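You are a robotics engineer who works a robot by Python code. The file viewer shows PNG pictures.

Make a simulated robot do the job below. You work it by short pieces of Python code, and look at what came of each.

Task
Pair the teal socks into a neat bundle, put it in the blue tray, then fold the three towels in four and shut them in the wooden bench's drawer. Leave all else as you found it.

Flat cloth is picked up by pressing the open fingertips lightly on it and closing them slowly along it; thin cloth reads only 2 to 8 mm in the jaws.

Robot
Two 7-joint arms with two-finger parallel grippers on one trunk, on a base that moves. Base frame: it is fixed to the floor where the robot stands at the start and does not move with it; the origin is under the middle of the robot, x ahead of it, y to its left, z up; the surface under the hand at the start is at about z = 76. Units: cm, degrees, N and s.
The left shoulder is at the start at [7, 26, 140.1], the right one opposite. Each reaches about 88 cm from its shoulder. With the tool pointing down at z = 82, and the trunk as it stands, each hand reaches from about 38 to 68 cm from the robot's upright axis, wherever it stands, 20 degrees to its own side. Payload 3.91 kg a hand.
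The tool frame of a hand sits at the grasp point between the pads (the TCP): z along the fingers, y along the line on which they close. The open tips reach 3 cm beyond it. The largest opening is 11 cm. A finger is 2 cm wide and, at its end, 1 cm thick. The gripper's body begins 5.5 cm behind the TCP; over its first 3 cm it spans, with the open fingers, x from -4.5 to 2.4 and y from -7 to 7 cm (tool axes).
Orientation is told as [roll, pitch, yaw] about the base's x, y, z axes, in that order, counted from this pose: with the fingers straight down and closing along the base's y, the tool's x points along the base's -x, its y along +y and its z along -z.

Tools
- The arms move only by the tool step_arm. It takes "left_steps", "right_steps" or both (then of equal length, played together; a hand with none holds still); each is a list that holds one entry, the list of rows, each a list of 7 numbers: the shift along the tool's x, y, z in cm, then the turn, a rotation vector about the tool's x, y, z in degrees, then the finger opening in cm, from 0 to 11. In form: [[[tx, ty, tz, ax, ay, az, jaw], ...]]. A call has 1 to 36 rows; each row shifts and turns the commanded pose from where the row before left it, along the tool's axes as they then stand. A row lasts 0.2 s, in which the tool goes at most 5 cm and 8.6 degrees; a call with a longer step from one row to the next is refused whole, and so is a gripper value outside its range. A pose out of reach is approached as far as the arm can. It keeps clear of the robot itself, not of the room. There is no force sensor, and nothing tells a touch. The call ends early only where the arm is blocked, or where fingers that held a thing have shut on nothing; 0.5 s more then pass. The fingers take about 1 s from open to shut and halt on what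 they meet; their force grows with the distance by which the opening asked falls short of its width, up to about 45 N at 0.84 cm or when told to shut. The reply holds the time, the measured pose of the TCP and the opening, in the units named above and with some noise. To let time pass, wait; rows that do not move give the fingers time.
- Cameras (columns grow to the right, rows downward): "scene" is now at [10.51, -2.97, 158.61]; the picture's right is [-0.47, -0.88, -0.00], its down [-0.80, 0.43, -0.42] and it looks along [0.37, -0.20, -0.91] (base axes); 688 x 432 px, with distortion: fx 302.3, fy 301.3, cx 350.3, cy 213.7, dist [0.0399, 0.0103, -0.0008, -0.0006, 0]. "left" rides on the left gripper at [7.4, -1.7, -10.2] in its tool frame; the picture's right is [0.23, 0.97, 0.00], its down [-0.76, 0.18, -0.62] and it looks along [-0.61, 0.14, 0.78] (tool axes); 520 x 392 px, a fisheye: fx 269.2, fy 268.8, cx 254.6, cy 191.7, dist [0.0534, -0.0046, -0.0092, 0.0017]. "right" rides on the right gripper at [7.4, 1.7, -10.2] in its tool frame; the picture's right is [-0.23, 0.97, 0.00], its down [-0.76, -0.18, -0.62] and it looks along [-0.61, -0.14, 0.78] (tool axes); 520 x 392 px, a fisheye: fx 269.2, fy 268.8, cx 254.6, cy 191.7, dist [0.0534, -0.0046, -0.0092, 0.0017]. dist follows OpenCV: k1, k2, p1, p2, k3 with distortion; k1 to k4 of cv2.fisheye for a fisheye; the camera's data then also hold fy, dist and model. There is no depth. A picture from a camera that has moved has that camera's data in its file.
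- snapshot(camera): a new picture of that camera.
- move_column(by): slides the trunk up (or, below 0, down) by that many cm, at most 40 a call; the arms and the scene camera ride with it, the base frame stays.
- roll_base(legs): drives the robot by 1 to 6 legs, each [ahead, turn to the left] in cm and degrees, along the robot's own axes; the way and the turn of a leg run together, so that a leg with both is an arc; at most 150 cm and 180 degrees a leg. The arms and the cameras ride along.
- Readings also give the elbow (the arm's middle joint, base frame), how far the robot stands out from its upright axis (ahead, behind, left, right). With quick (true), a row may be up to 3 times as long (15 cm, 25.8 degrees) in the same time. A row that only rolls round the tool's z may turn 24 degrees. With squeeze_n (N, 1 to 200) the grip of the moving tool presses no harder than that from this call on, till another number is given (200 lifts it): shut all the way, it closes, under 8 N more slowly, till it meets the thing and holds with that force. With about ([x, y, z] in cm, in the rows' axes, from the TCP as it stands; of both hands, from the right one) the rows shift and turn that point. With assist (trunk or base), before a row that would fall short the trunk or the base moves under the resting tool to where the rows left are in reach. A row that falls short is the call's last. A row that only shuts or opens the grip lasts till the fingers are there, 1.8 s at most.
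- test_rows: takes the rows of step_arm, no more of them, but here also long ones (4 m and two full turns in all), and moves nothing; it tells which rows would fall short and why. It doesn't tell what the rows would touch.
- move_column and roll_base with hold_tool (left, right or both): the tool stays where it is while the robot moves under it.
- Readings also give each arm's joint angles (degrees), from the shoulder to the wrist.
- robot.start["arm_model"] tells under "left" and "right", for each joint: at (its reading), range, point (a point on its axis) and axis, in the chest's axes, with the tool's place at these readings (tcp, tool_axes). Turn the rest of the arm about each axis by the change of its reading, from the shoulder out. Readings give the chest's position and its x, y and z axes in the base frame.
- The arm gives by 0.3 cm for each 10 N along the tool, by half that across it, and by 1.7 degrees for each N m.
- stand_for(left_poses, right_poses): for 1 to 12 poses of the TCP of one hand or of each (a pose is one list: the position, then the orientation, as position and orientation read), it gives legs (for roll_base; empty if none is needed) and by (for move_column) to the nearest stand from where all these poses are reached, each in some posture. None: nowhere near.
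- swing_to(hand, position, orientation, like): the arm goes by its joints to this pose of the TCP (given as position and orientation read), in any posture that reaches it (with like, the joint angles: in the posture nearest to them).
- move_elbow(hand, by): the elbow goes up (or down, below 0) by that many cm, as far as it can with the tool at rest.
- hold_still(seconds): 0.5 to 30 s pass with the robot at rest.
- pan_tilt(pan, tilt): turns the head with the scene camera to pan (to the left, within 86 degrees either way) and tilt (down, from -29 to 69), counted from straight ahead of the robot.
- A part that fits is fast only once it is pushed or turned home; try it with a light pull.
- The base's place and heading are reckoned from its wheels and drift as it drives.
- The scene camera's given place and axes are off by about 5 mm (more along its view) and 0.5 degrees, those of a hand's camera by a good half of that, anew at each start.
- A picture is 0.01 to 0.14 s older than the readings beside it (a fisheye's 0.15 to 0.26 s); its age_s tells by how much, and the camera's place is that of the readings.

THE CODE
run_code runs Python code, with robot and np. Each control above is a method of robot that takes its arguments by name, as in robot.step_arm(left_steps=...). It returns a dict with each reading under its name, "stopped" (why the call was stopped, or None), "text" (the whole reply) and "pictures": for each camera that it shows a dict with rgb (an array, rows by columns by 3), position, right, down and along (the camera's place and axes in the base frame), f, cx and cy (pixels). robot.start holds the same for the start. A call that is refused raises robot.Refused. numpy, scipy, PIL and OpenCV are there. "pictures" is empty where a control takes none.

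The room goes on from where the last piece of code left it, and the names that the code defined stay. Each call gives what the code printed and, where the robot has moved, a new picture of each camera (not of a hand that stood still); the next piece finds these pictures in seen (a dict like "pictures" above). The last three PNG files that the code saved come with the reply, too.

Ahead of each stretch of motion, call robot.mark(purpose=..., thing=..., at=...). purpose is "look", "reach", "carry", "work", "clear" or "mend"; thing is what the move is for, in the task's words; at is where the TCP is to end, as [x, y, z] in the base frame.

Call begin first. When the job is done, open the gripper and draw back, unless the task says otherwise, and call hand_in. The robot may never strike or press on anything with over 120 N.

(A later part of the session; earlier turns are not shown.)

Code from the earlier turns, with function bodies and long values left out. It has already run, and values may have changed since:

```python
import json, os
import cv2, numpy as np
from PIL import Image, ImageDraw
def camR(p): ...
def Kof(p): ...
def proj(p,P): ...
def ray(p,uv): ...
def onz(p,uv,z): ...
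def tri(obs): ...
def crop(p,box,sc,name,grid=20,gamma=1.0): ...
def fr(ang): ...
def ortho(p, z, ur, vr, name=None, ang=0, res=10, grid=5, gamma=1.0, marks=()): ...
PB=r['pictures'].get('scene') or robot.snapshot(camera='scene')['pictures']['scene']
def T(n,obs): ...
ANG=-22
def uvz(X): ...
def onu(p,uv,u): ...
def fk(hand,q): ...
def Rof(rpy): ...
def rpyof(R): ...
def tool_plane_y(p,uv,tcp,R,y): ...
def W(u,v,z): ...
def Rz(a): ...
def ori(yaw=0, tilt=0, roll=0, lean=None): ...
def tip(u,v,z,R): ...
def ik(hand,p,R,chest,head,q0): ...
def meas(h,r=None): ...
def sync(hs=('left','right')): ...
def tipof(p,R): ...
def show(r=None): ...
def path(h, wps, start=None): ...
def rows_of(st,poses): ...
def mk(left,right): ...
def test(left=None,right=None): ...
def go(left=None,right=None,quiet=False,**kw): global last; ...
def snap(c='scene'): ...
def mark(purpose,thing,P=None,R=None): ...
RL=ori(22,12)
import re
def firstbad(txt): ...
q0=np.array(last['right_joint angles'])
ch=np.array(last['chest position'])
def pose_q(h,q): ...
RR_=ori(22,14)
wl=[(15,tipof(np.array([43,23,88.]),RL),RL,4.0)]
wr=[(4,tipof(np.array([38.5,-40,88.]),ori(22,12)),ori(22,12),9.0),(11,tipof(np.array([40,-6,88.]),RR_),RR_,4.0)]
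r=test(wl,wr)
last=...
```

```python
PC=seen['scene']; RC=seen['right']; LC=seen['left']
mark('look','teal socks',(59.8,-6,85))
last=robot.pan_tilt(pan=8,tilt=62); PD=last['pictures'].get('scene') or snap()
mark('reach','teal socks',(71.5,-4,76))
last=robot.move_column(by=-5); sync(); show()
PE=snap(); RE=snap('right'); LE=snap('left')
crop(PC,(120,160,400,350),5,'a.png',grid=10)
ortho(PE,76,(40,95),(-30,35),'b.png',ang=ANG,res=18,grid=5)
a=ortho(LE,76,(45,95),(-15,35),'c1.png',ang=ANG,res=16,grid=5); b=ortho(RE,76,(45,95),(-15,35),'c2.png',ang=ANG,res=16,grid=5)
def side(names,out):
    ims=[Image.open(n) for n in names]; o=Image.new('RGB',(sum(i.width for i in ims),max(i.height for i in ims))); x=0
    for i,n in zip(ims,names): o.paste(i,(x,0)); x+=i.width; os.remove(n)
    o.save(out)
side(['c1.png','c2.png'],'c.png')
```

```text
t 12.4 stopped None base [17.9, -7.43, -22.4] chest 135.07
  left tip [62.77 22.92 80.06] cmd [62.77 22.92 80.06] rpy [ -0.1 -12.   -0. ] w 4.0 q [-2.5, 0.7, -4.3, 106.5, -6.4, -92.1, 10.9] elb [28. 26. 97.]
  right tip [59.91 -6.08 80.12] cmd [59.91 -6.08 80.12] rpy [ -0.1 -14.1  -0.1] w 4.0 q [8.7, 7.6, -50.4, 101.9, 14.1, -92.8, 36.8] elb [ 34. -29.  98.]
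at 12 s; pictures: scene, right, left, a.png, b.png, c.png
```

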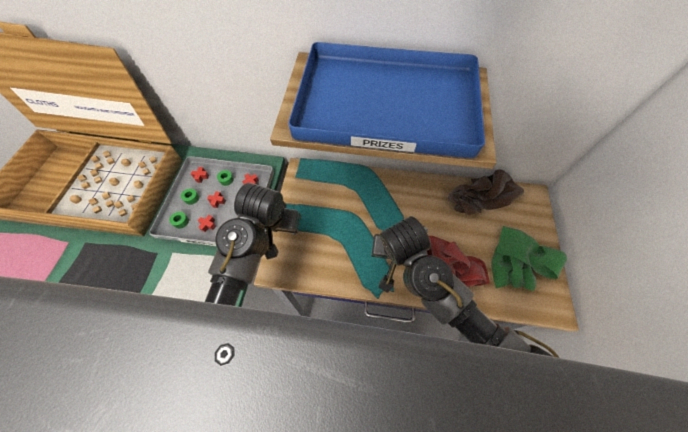

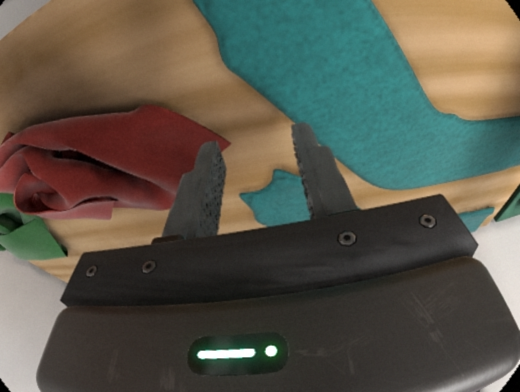

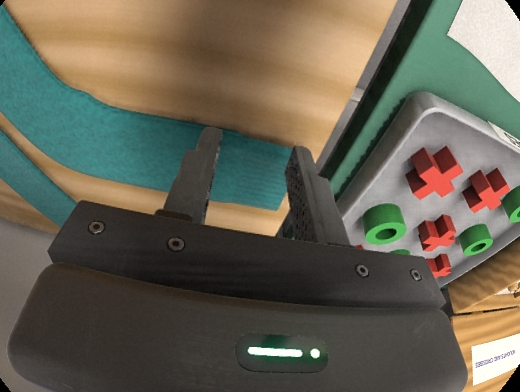

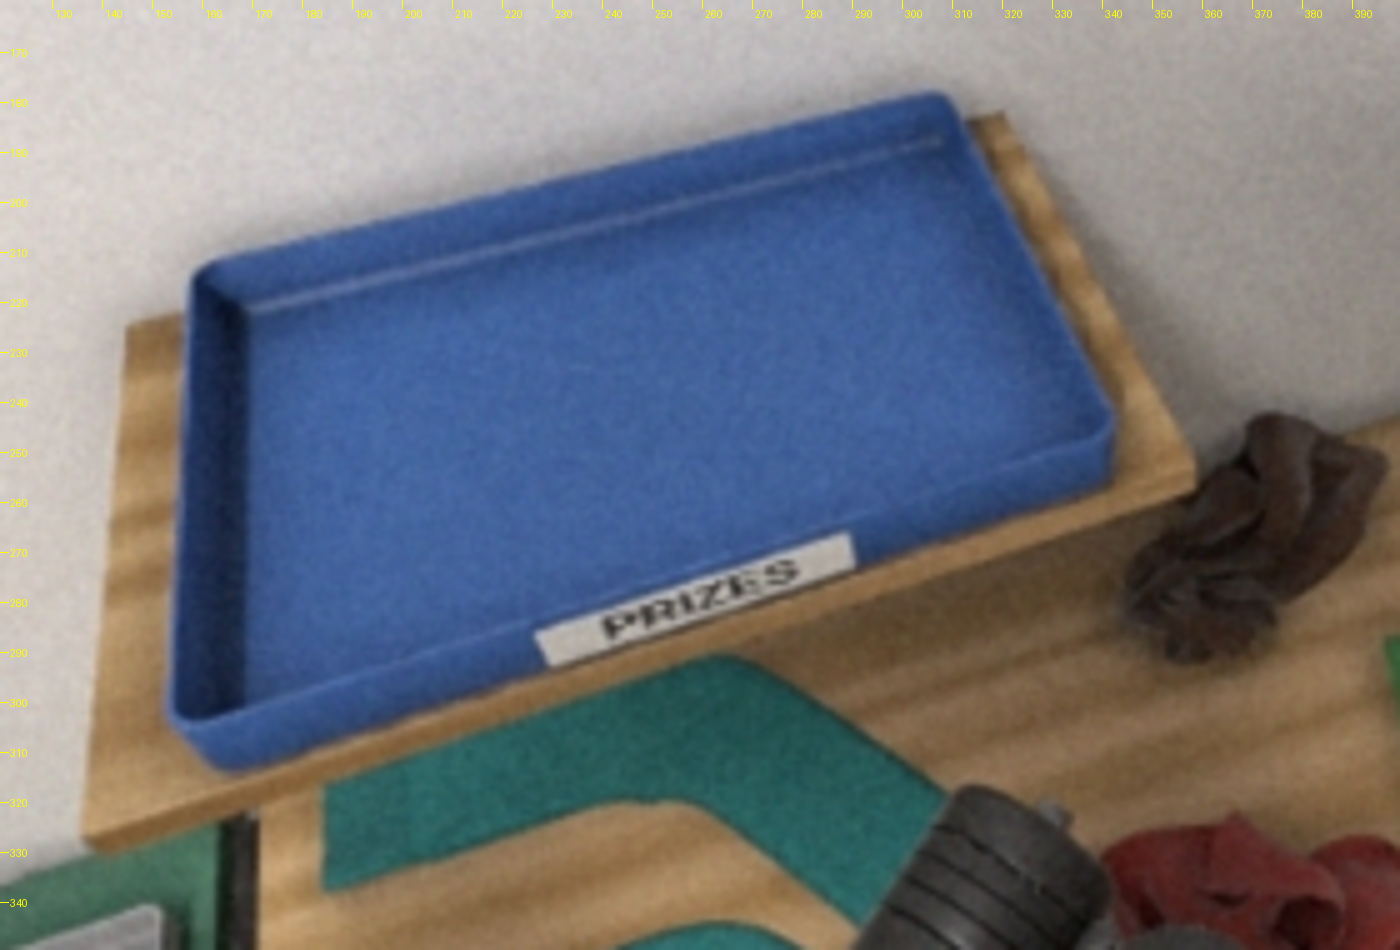

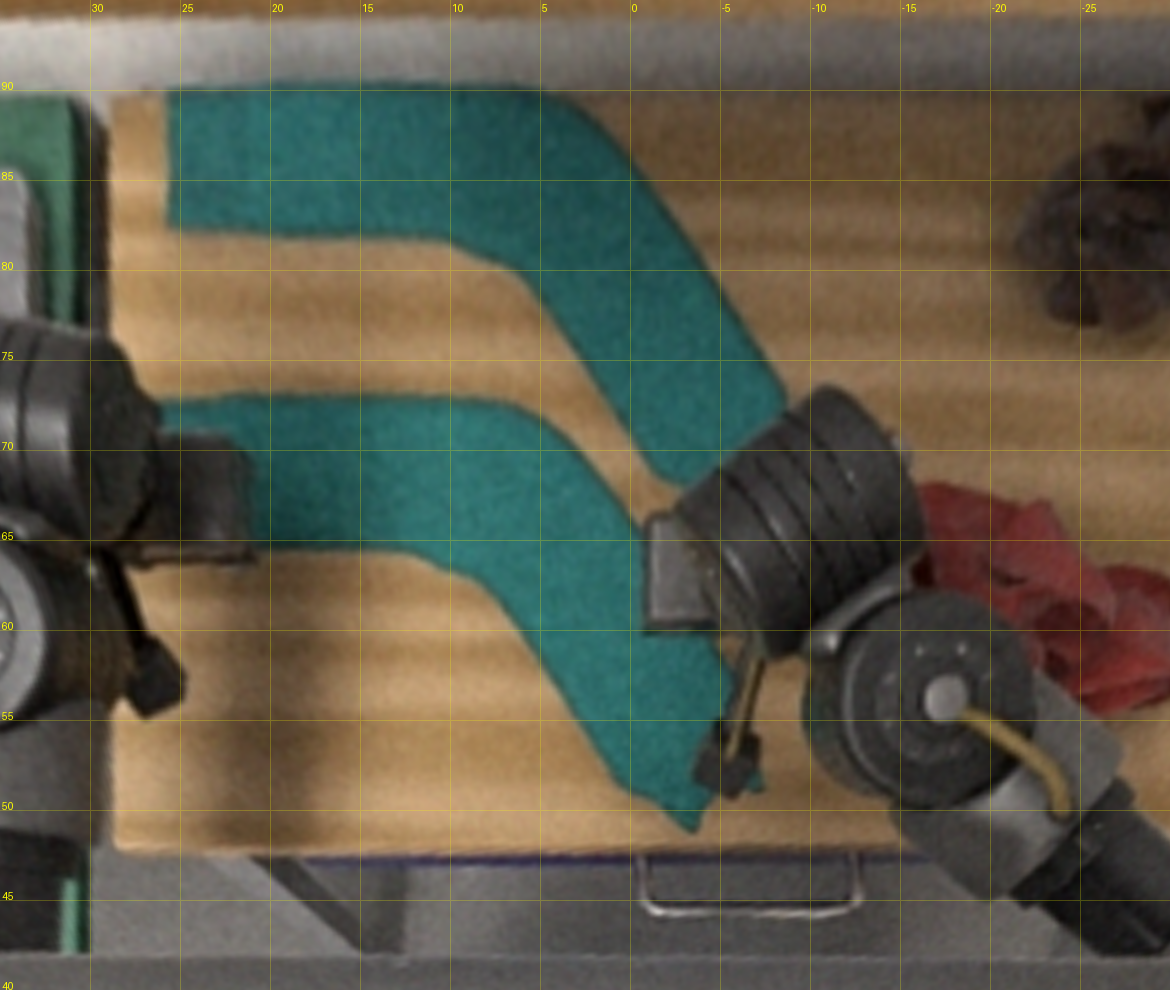

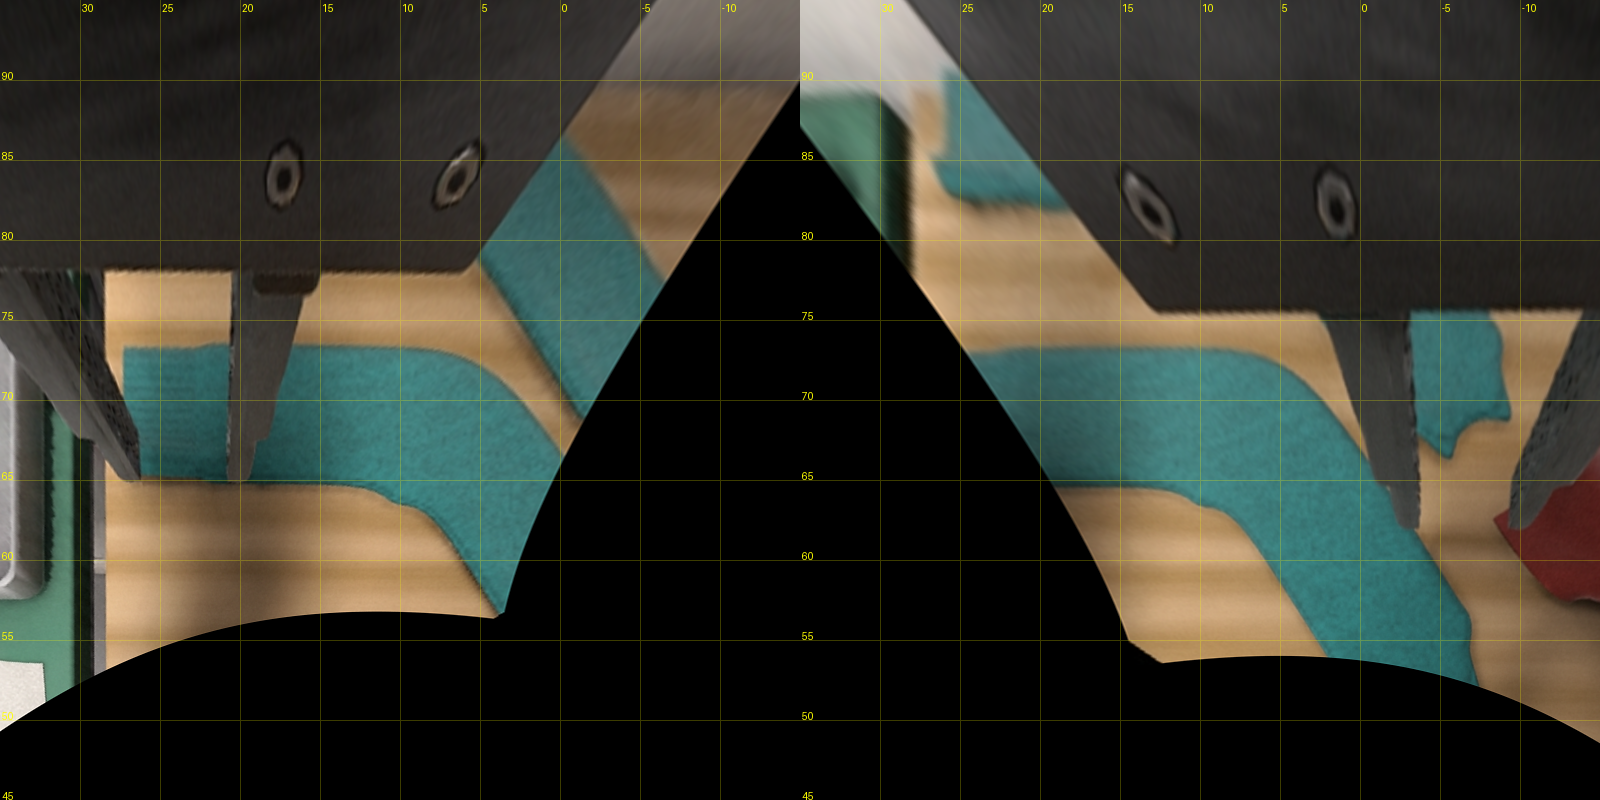

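```python
T('shelf FL',[(PB,(272,202.5)),(PC,(135.5,326))]);T('shelf FR',[(PB,(438.5,202.5)),(PC,(358.5,253))]);T('shelf FL under',[(PB,(272.5,207)),(PC,(139,330))]);T('shelf FR under',[(PB,(437.5,207)),(PC,(358.5,257))])
T('shelf BL',[(PB,(286,145.5)),(PC,(144.5,224.5))]);T('shelf BR',[(PB,(420.5,145.5)),(PC,(320.5,181.5))])
T('rim FL',[(PB,(287.5,189)),(PC,(154,303))]);T('rim FR',[(PB,(426,189.5)),(PC,(341.5,245))]);T('rim BL',[(PB,(298,138.5)),(PC,(159,213))])
RL=ori(0,12); RR_=ori(0,8)
wl=[(11,(85.7,22.3,77.6),RL,3.6)]; wr=[(11,(72.0,-4.0,77.6),RR_,3.6)]
r=test(wl,wr)
if 'short' not in r['text']:
    mark('reach','far teal sock',(85.7,22.3,76),RL)
    go(wl,wr)
    LF=snap('left');RF=snap('right')
    ortho(LF,76,(72,95),(8,32),'c1.png',ang=ANG,res=32,grid=2); ortho(RF,76,(60,83),(-16,8),'c2.png',ang=ANG,res=32,grid=2); side(['c1.png','c2.png'],'c.png')
```

```text
shelf FL [ 69.44  -5.57 111.67] uv 66.47 20.85 [0.19, 0.19]
shelf FR [ 54.63 -42.86 111.33] uv 66.71 -19.27 [0.12, 0.12]
shelf FL under [ 69.66  -5.43 110.02] uv 66.62 21.06 [0.19, 0.19]
shelf FR under [ 54.8  -43.09 109.59] uv 66.95 -19.42 [0.13, 0.13]
shelf BL [ 92.49 -14.59 111.81] uv 91.23 21.12 [0.15, 0.15]
shelf BR [ 78.72 -52.69 110.77] uv 92.72 -19.36 [0.0, 0.0]
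rim FL [ 68.13  -9.62 115.68] uv 66.77 16.6 [0.19, 0.19]
rim FR [ 56.34 -39.71 115.11] uv 67.11 -15.71 [0.08, 0.08]
rim BL [ 90.01 -17.95 114.82] uv 90.18 17.07 [0.16, 0.16]
left_steps 11 max step 3.14 0.01
right_steps 11 max step 1.74 0.69
every row is in reach
t 14.9 stopped None base [17.9, -7.43, -22.4] chest 135.07
  left tip [85.71 22.31 77.59] cmd [85.7 22.3 77.6] rpy [ -0.1 -11.8   0.1] w 3.7 q [36.3, -0.8, -5.2, 46.0, -4.3, -70.4, 9.3] elb [ 51.  25. 106.]
  right tip [72.02 -3.99 77.46] cmd [72.  -4.  77.6] rpy [ 0.2 -8.1 -0.1] w 3.7 q [20.6, -8.4, -30.1, 70.1, 7.4, -85.0, 23.7] elb [ 42. -19. 101.]
at 15 s; pictures: scene, right, left, c.png
```

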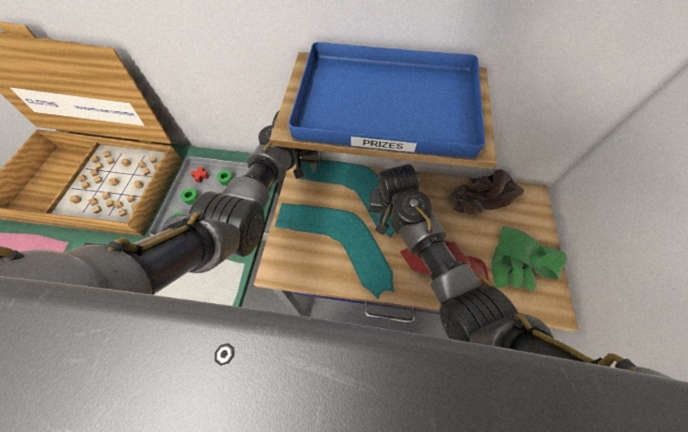

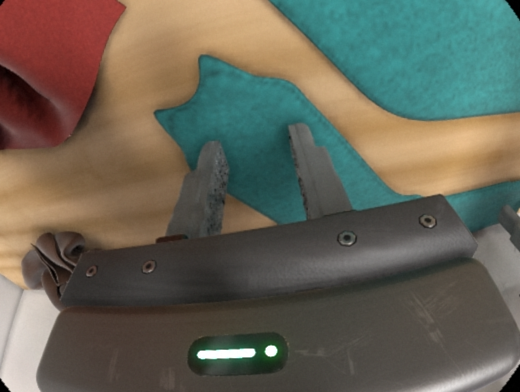

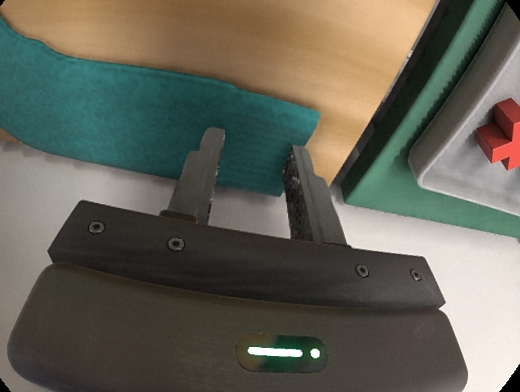

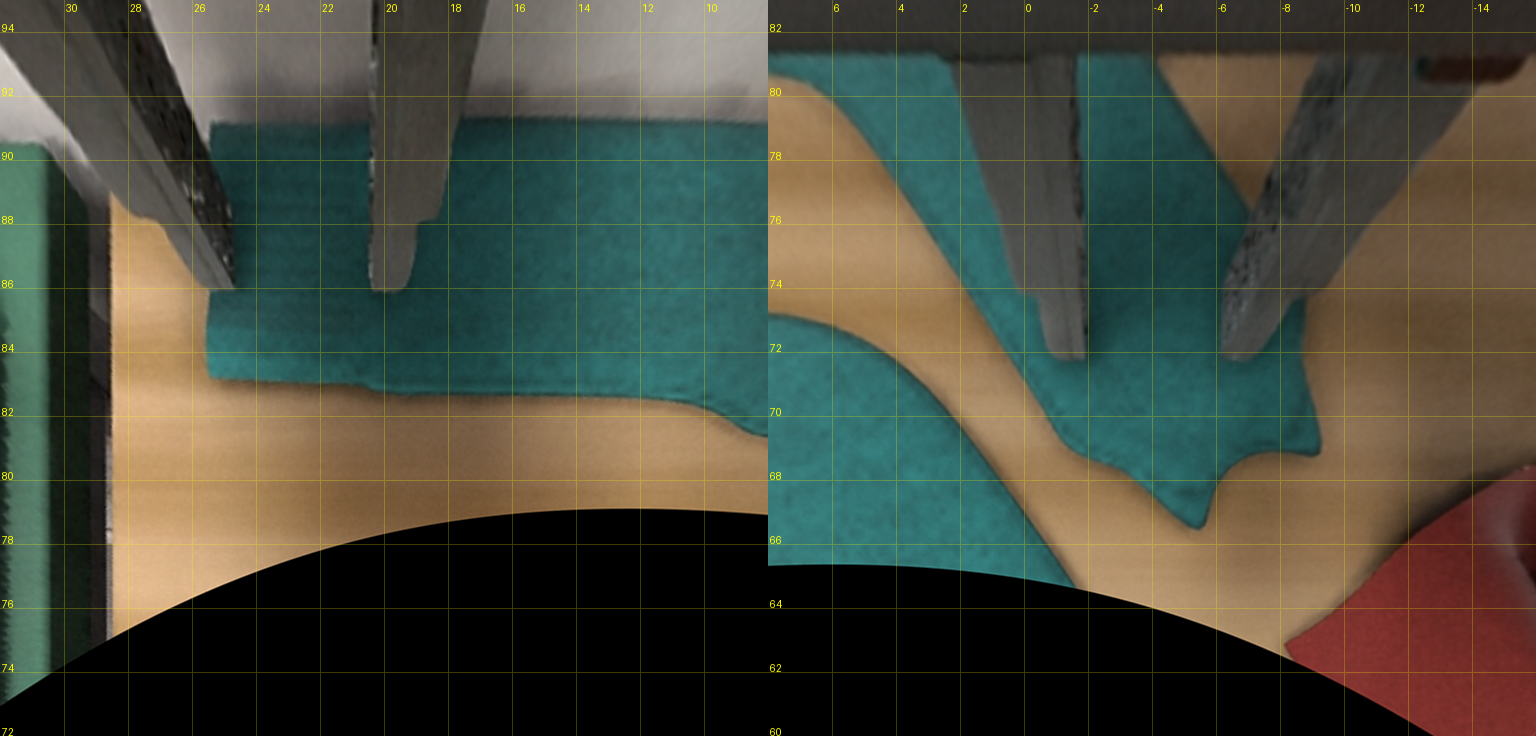

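```python
def teal(rgb):
    a=rgb.astype(float)+1; return np.log((a[...,1]+a[...,2])/2/a[...,0])
def refine(p,uv,win=4):
    g=teal(p['rgb']).astype(np.float32); g=cv2.GaussianBlur(g,(0,0),0.8)
    c=np.array([[uv]],np.float32); cv2.cornerSubPix(g,c,(win,win),(-1,-1),(3,40,0.01)); return tuple(c[0,0])
for n,obs in {'toeA':[(RC,(238,156)),(RE,(240,193)),(RF,(154,113))],'toeB':[(RC,(270,131)),(RE,(274,169)),(RF,(201,55))],
              'cuff near':[(LC,(301,115)),(LF,(320,113))]}.items():
    if n!='cuff near': T(n,obs)
for z in (75.6,76,76.4,76.8):
    print(z,[uvz(onz(p,uv,z))[0] for p,uv in ((LC,(242,217)),(LF,(320.5,112.5)),(PE,(296,178)),(PB,(284.7,244)))])
crop(LC,(200,90,320,240),6,'c1.png',grid=10);crop(LF,(240,80,360,230),6,'c2.png',grid=10);side(['c1.png','c2.png'],'c.png')
```

```text
toeA [ 60.49 -34.58  75.69] uv 69.04 -9.4 [0.08, 0.06, 0.02]
toeB [ 59.62 -30.11  75.71] uv 66.55 -5.58 [0.07, 0.12, 0.07]
75.6 [array([83.21, 25.34, 75.6 ]), array([83.46, 25.63, 75.6 ]), array([82.29, 25.31, 75.6 ]), array([82.95, 25.71, 75.6 ])]
76 [array([82.62, 25.26, 76.  ]), array([83.23, 25.48, 76.  ]), array([82.02, 25.18, 76.  ]), array([82.62, 25.6 , 76.  ])]
76.4 [array([82.04, 25.18, 76.4 ]), array([83.  , 25.33, 76.4 ]), array([81.76, 25.06, 76.4 ]), array([82.3 , 25.48, 76.4 ])]
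76.8 [array([81.46, 25.1 , 76.8 ]), array([82.78, 25.18, 76.8 ]), array([81.5 , 24.93, 76.8 ]), array([81.97, 25.37, 76.8 ])]
at 15 s; pictures: c.png
```

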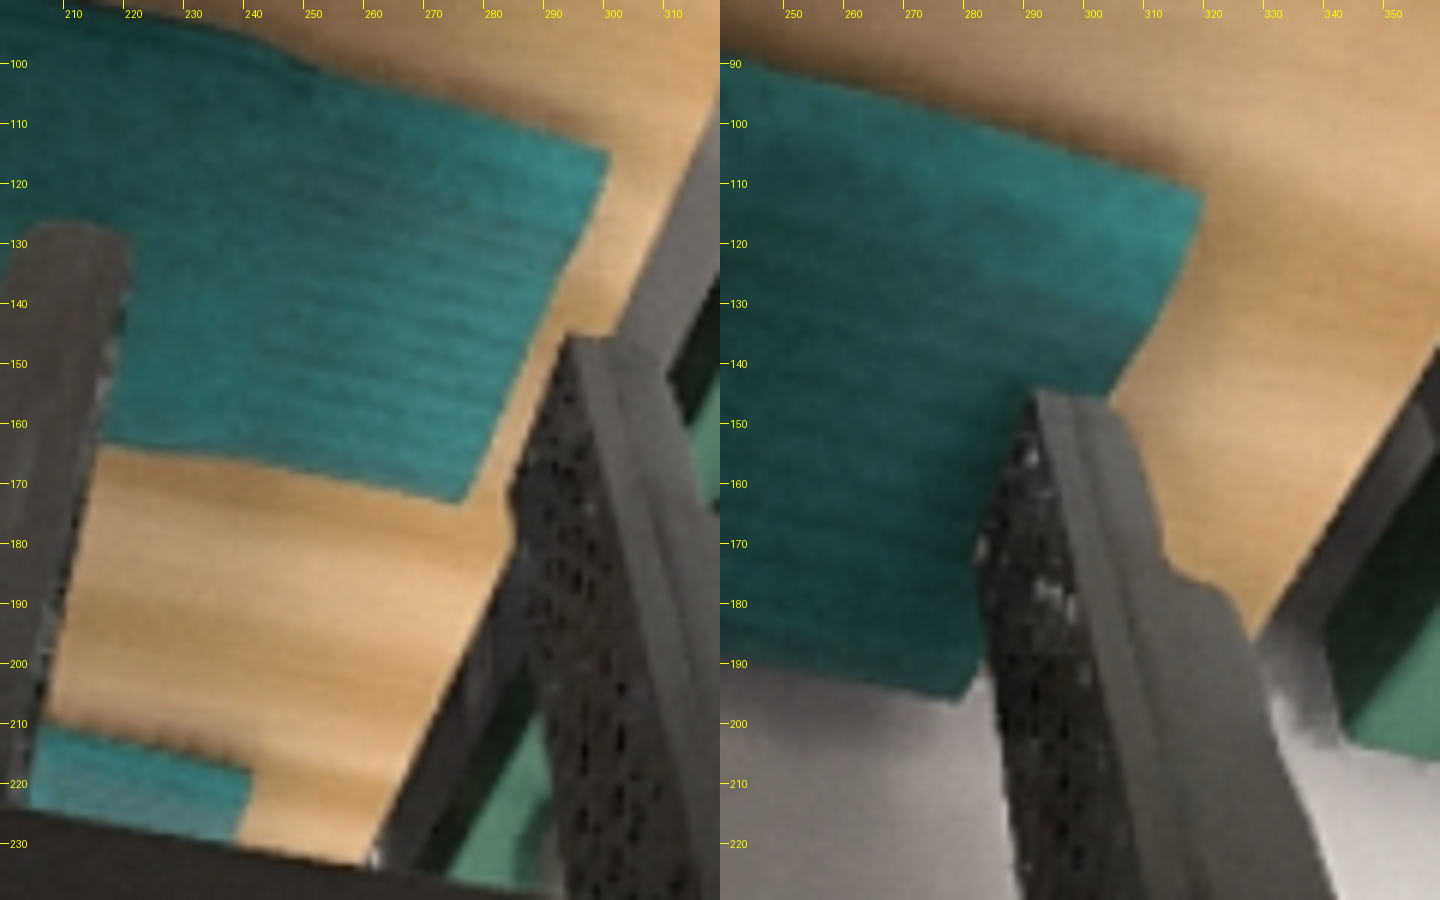

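```python
go([(4,(86.8,22.2,75.7),RL,3.6)],[(4,(72.0,-4.2,75.65),RR_,3.6)])
```

```text
t 16.2 stopped None base [17.9, -7.43, -22.4] chest 135.12
  left tip [86.74 22.2  76.39] cmd [86.8 22.2 75.7] rpy [  0.1 -12.1   0. ] w 3.58 q [41.2, -1.3, -5.7, 33.9, -3.5, -63.1, 8.8] elb [ 53.  25. 109.]
  right tip [71.98 -4.09 76.32] cmd [72.   -4.2  75.65] rpy [ 0.2 -8.  -0.1] w 3.42 q [21.3, -8.3, -29.3, 66.8, 3.0, -82.4, 27.5] elb [ 42. -19. 101.]
at 16 s; pictures: scene, right, left
```

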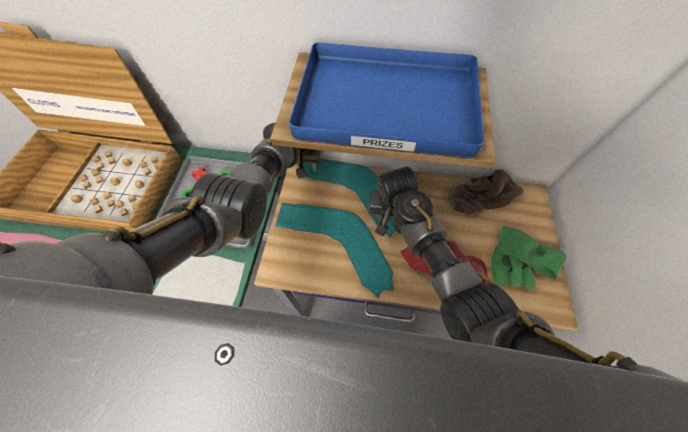

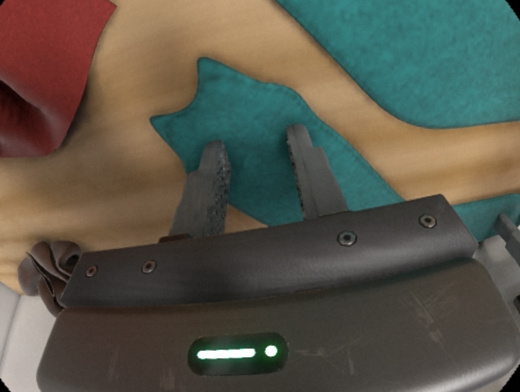

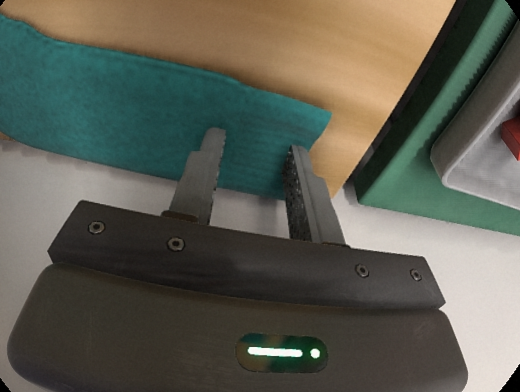

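```python
mark('reach','far teal sock',(86.8,22.2,76.2),RL)
go([(1,(86.8,22.2,76.2),RL,3.6),(6,None,None,1.2),(2,None,None,0.0),(1,None,None,0.0)],[(1,(72.0,-4.2,76.13),RR_,3.6),(6,None,None,1.2),(2,None,None,0.0),(1,None,None,0.0)])
def hands(sc=2,box=(110,0,410,260),name='h.png',gamma=0.8):
    crop(snap('left'),box,sc,'c1.png',grid=20,gamma=gamma);crop(snap('right'),box,sc,'c2.png',grid=20,gamma=gamma);side(['c1.png','c2.png'],name)
hands(3)
```

```text
t 20.3 stopped None base [17.9, -7.43, -22.4] chest 135.1
  left tip [86.82 22.18 76.41] cmd [86.8 22.2 76.2] rpy [  0.1 -12.1  -0.2] w 0.31 q [40.6, -1.2, -5.8, 35.3, -3.6, -63.8, 8.8] elb [ 53.  25. 108.]
  right tip [72.02 -4.13 76.34] cmd [72.   -4.2  76.13] rpy [ 0.2 -7.9 -0.3] w 0.34 q [21.0, -8.2, -29.4, 67.5, 3.1, -82.8, 27.5] elb [ 42. -19. 101.]
at 20 s; pictures: scene, right, left, h.png
```

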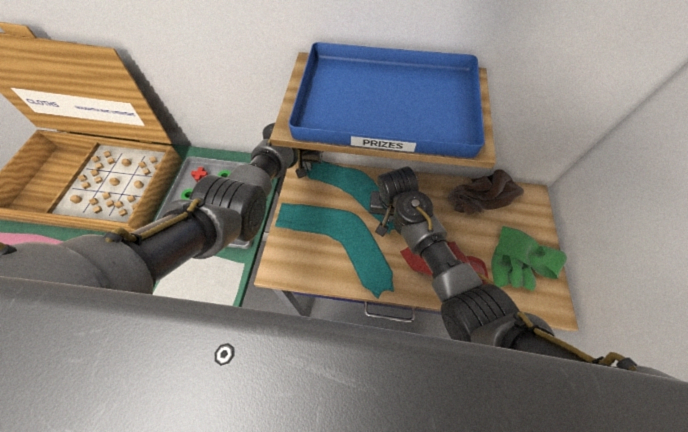

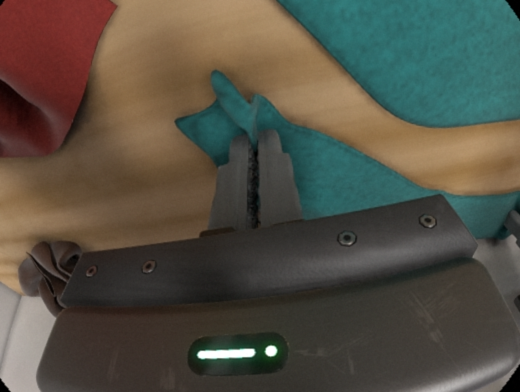

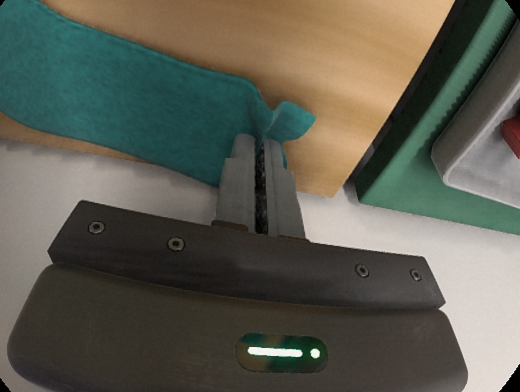

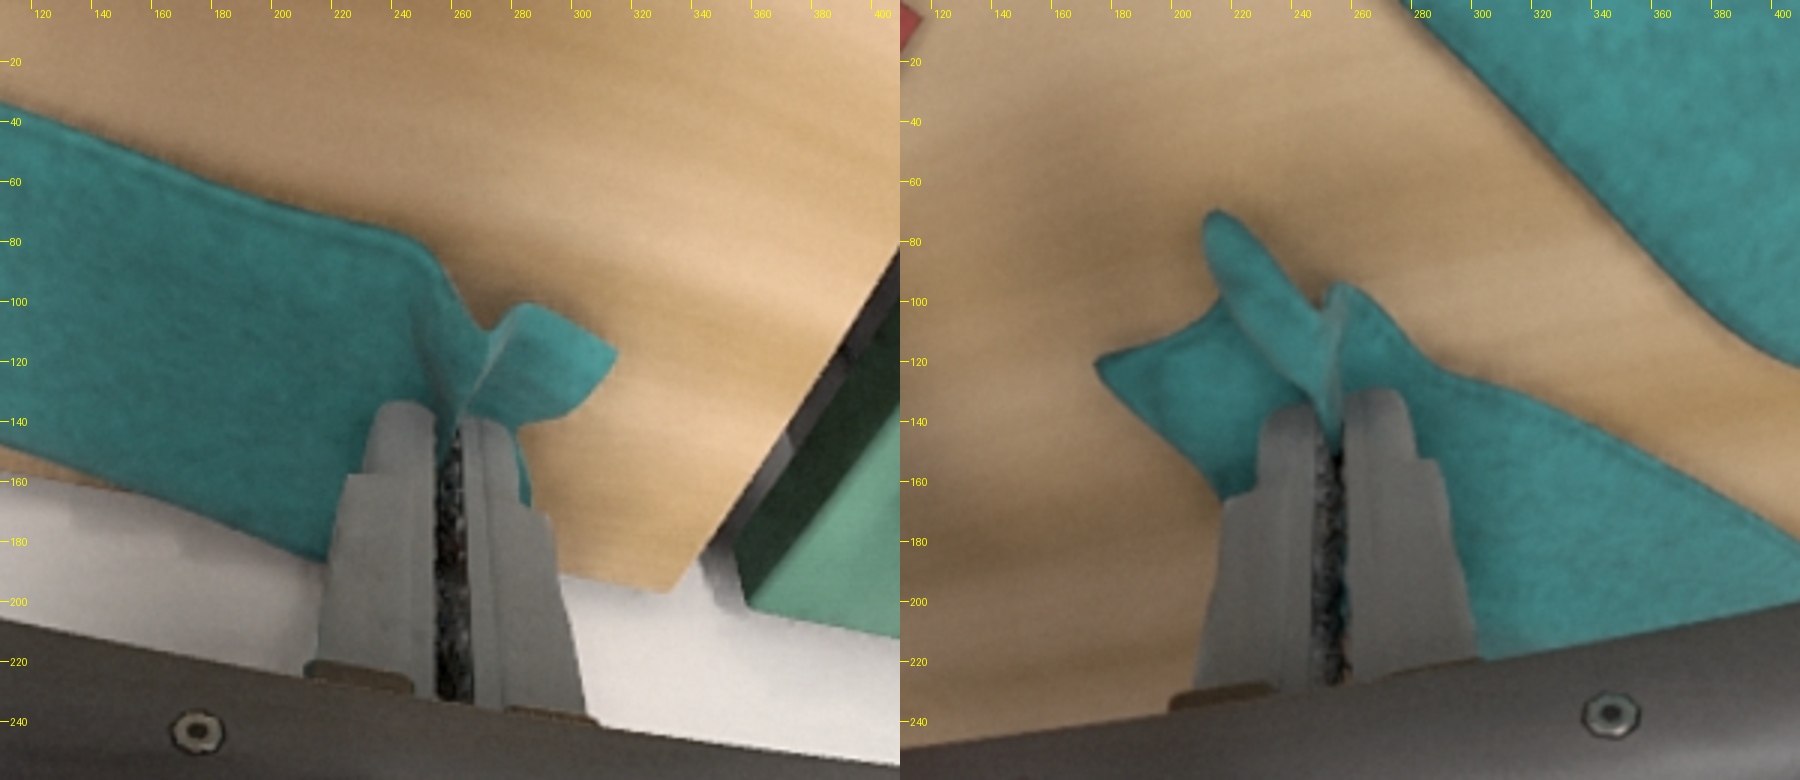

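```python
wl=[(3,(85.6,21.6,79.2),RL,0),(4,(80.3,21.3,81.6),RL,0),(3,(75.0,21.9,81.4),RL,0),(6,(69.2,22.5,77.1),RL,0)]
wr=[(3,(70.8,-3.3,79.2),RR_,0),(4,(65.6,-1.9,81.6),RR_,0),(3,(60.4,-1.3,81.4),RR_,0),(6,(54.7,-0.8,77.0),RR_,0)]
r=test(wl,wr)
if 'short' not in r['text']:
    mark('carry','far teal sock',(69.2,22.5,77.1),RL)
    go(wl,wr)
def views(ur,vr,z=76.3,cams=('scene','left','right'),res=None,name='v.png',grid=2,gamma=0.85):
    global VW
    res=res or int(min(1800/len(cams)/(vr[1]-vr[0]),900/(ur[1]-ur[0]))); VW={c:snap(c) for c in cams}
    for c in cams: ortho(VW[c],z,ur,vr,'t_'+c+'.png',ang=ANG,res=res,grid=grid,gamma=gamma)
    side(['t_'+c+'.png' for c in cams],name)
views((44,80),(-12,32),cams=('scene',),name='a.png'); views((44,80),(-12,32),cams=('left','right'))
```

```text
left_steps 16 max step 1.94 0.0
right_steps 16 max step 1.9 0.0
every row is in reach
t 24.0 stopped None base [17.9, -7.43, -22.4] chest 135.09
  left tip [69.15 22.56 77.08] cmd [69.2 22.5 77.1] rpy [  0.  -11.9  -0.1] w 0.31 q [6.8, 0.9, -5.8, 90.4, -4.7, -85.2, 10.5] elb [34. 26. 98.]
  right tip [54.69 -0.79 76.92] cmd [54.7 -0.8 77. ] rpy [ 0.2 -7.8 -0.2] w 0.34 q [6.6, 2.3, -53.7, 95.4, 9.4, -92.7, 44.6] elb [ 32. -25.  98.]
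at 24 s; pictures: scene, right, left, a.png, v.png
```

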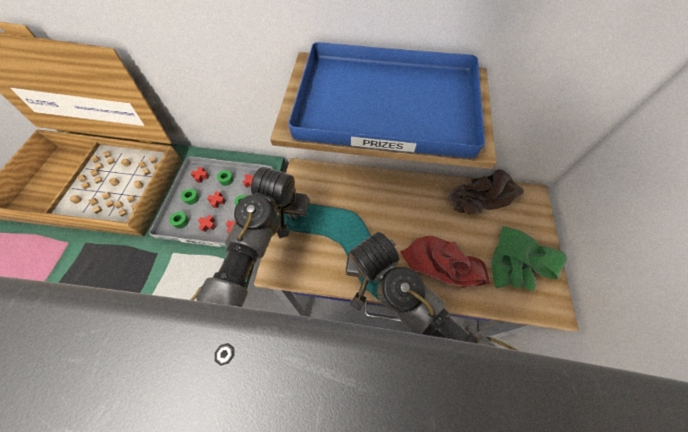

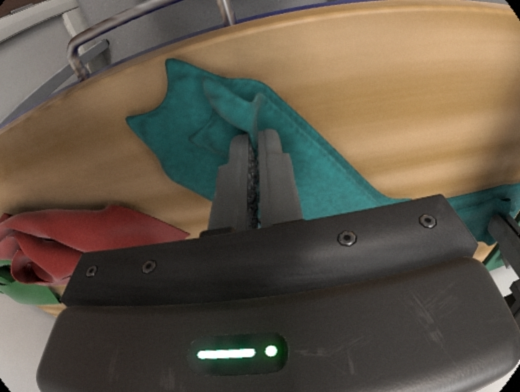

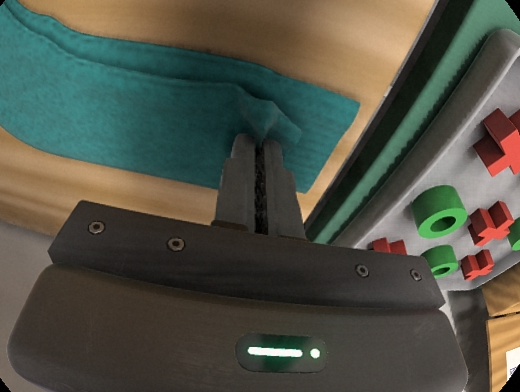

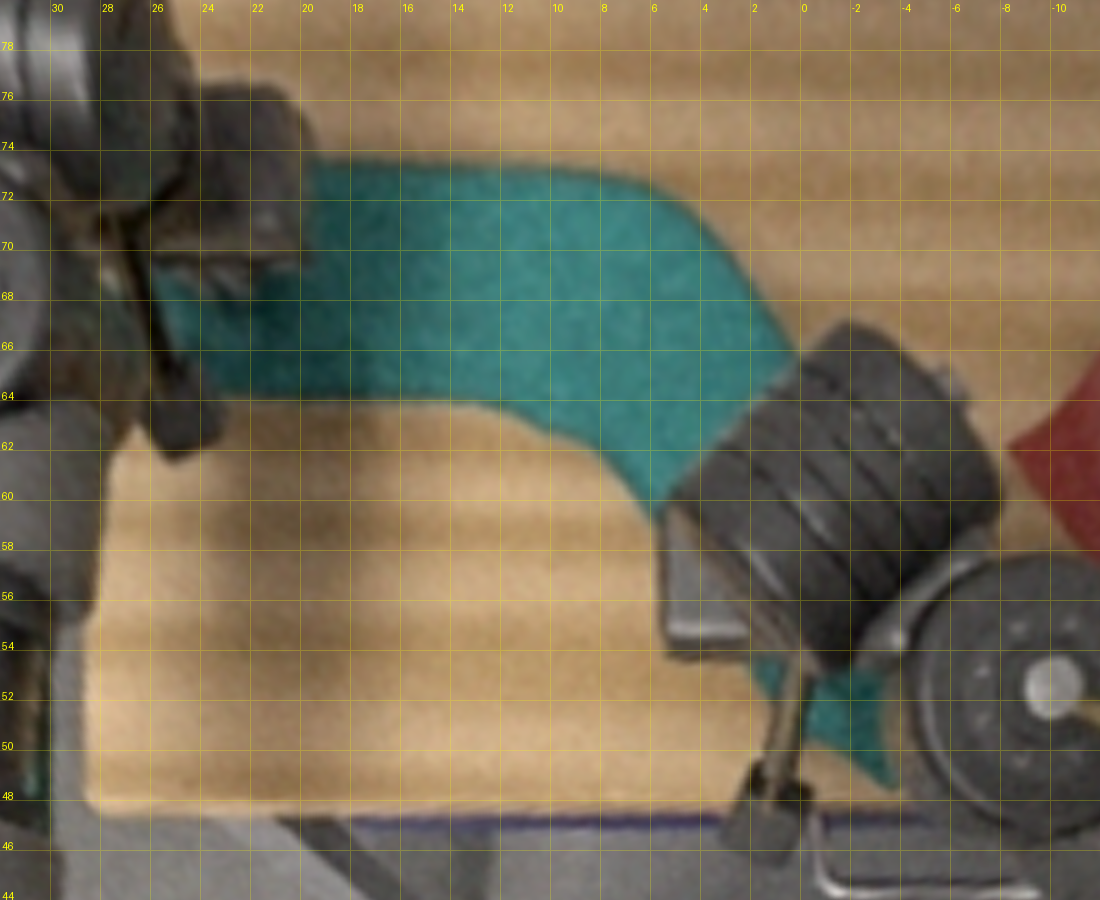

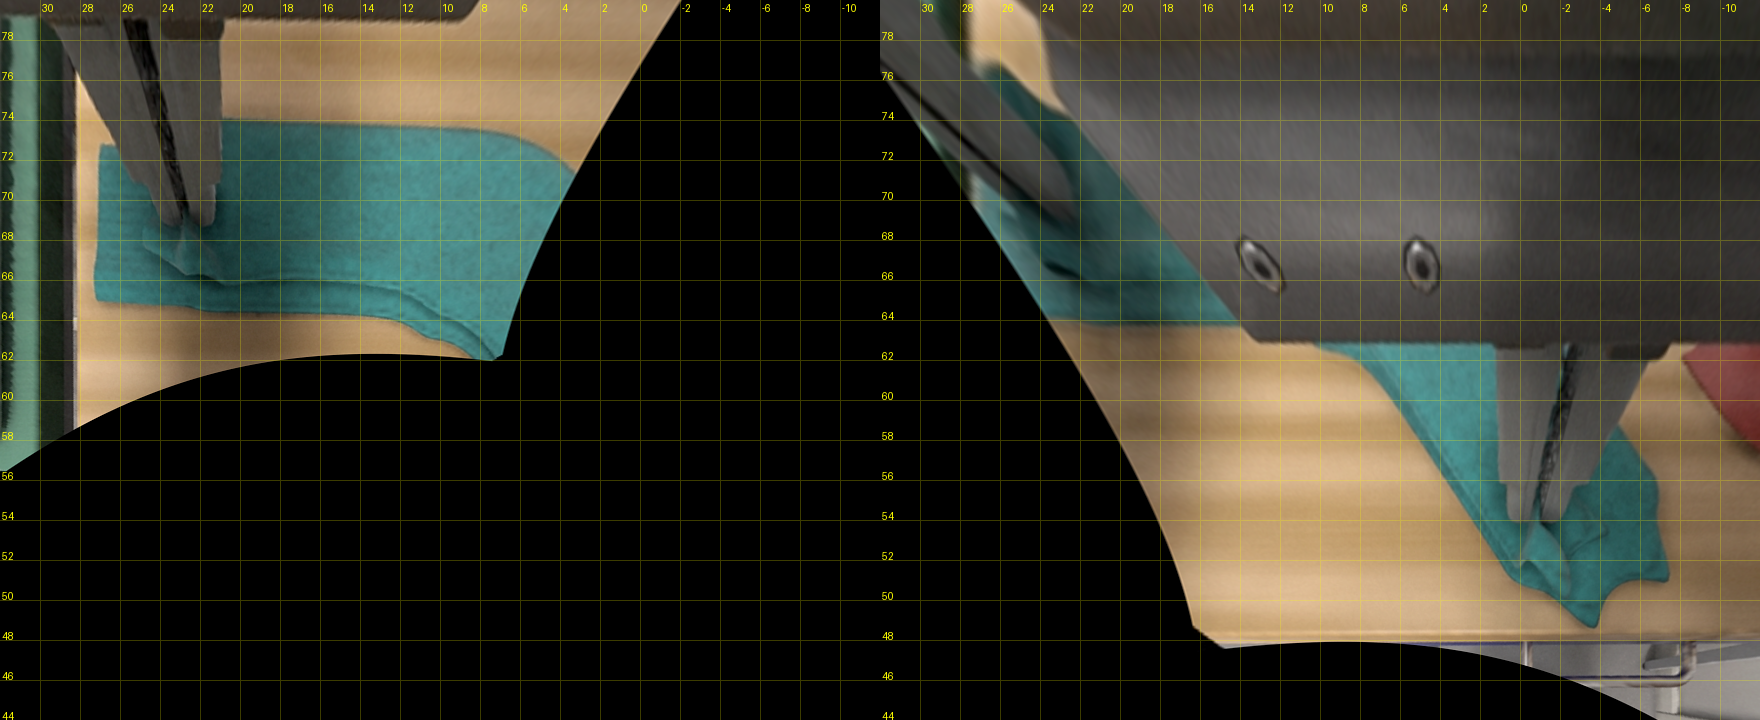

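```python
mark('carry','far teal sock',(68.1,24.1,76.55),RL)
wl=[(3,(68.1,22.6,76.9),RL,0),(1,(68.1,22.6,76.55),RL,0),(6,(68.1,24.1,76.55),RL,3.6)]
wr=[(3,(54.3,-0.9,76.8),RR_,0),(1,(54.3,-0.9,76.5),RR_,0),(6,(54.3,-2.4,76.5),RR_,3.6)]
go(wl,wr)
hands(3)
views((44,80),(-12,32),cams=('left','right'))
```

```text
t 26.5 stopped None base [17.9, -7.43, -22.4] chest 135.09
  left tip [68.05 24.09 76.63] cmd [68.1  24.1  76.55] rpy [ -0.2 -12.1  -0.1] w 3.58 q [4.8, 0.7, -2.4, 91.8, -6.0, -84.5, 8.4] elb [32. 26. 98.]
  right tip [54.31 -2.36 76.55] cmd [54.3 -2.4 76.5] rpy [ 0.3 -8.   0.2] w 3.53 q [5.0, 4.0, -52.3, 97.1, 9.0, -91.9, 43.2] elb [ 31. -26.  98.]
at 27 s; pictures: scene, right, left, h.png, v.png
```

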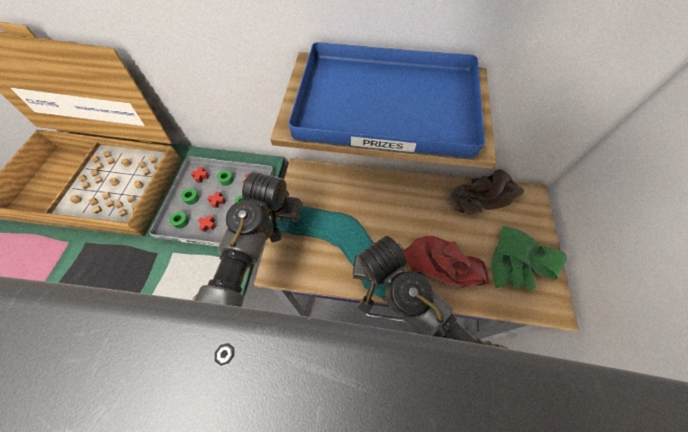

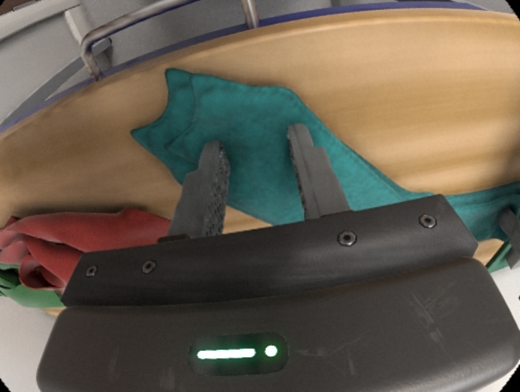

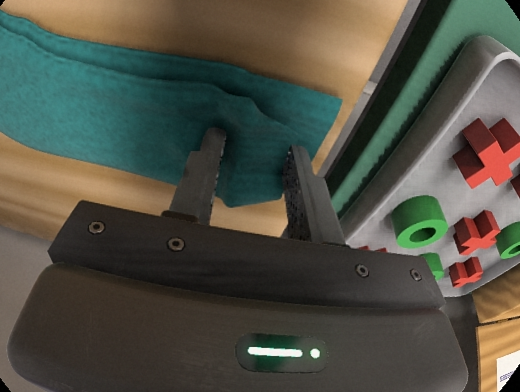

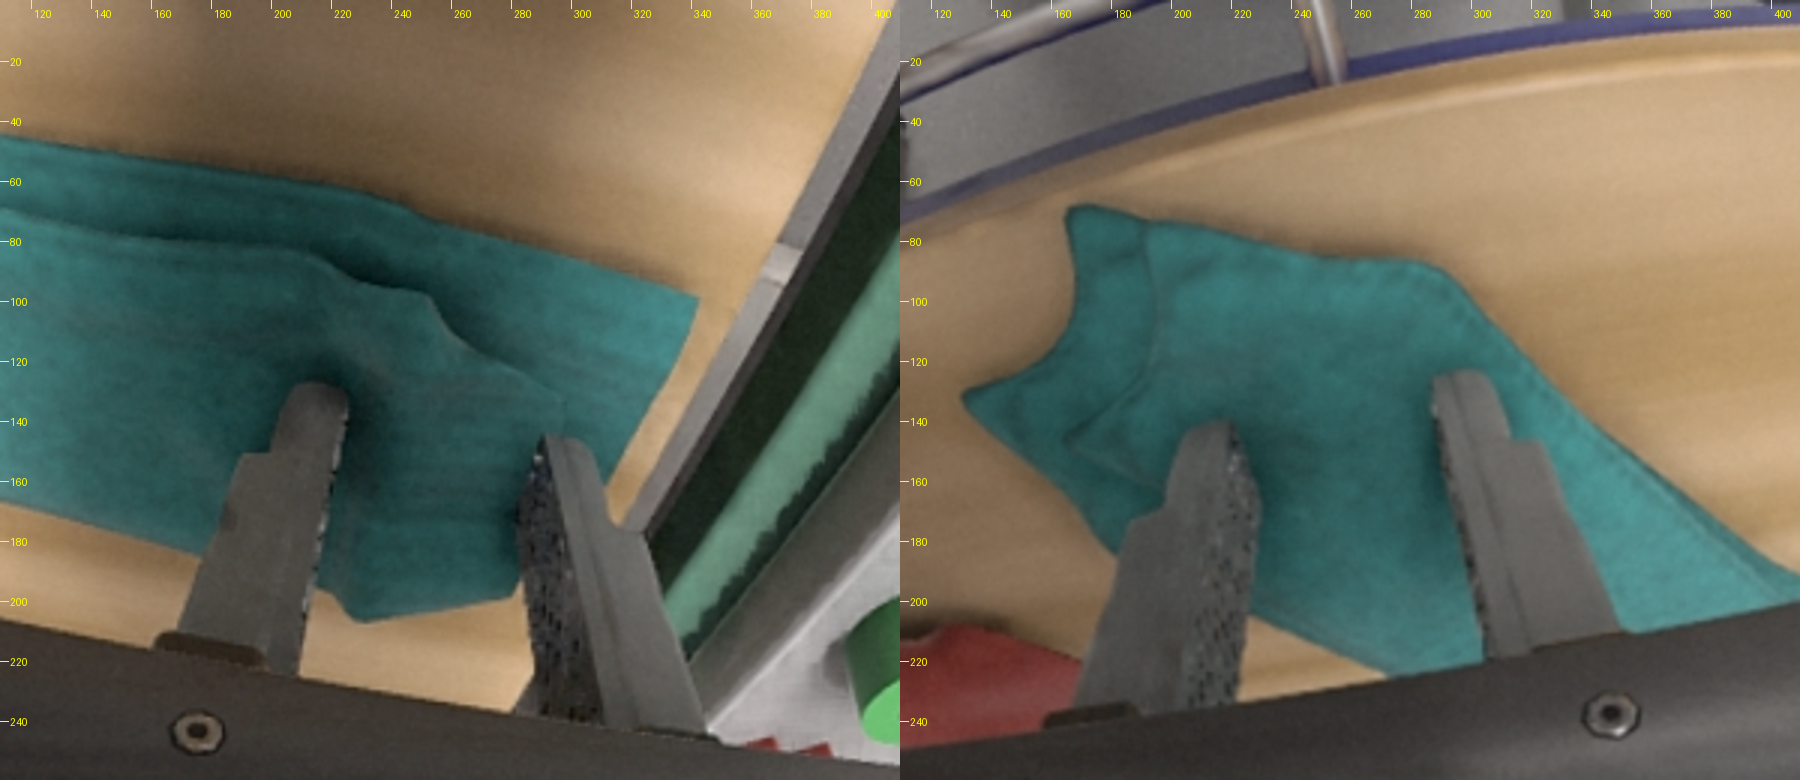

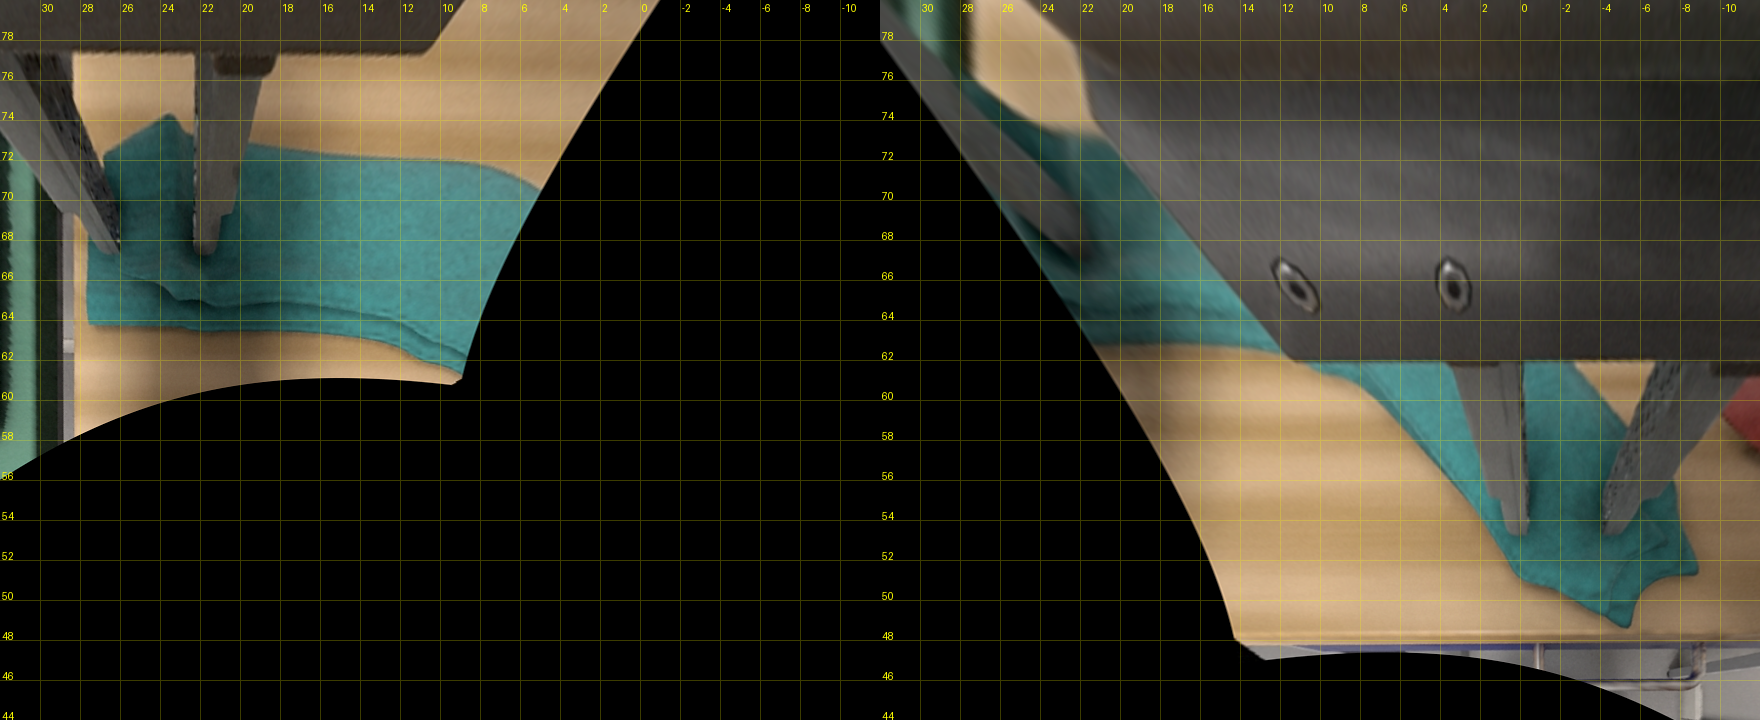

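```python
wl=[(1,(68.1,24.1,76.38),RL,3.6),(6,(68.1,22.9,76.38),RL,1.2),(2,(68.1,22.5,76.38),RL,0.0),(3,None,None,0)]
wr=[(3,(54.0,-2.8,79.5),ori(0,9),3.6),(9,(52,-27,86),ori(0,18),3.6)]
r=test(wl,wr)
if 'short' not in r['text']:
    mark('reach','teal socks',(68.1,22.5,76.4),RL)
    go(wl,wr)
    crop(snap('left'),(60,0,420,260),4,'h.png',gamma=.8)
    views((44,80),(-12,32),cams=('scene','right'))
```

```text
left_steps 12 max step 0.26 0.0
right_steps 12 max step 4.07 1.19
every row is in reach
t 29.6 stopped None base [17.9, -7.43, -22.4] chest 135.09
  left tip [68.05 22.56 76.59] cmd [68.1  22.5  76.38] rpy [  0.2 -12.1  -0.1] w 0.36 q [5.2, 1.4, -6.4, 91.5, -4.3, -84.5, 10.8] elb [33. 27. 98.]
  right tip [ 51.97 -27.07  85.99] cmd [ 52. -27.  86.] rpy [ -0.1 -17.7   0.3] w 3.56 q [-18.3, 17.0, -19.1, 132.3, 31.4, -93.5, -6.4] elb [ 17. -36. 100.]
at 30 s; pictures: scene, right, left, h.png, v.png
```

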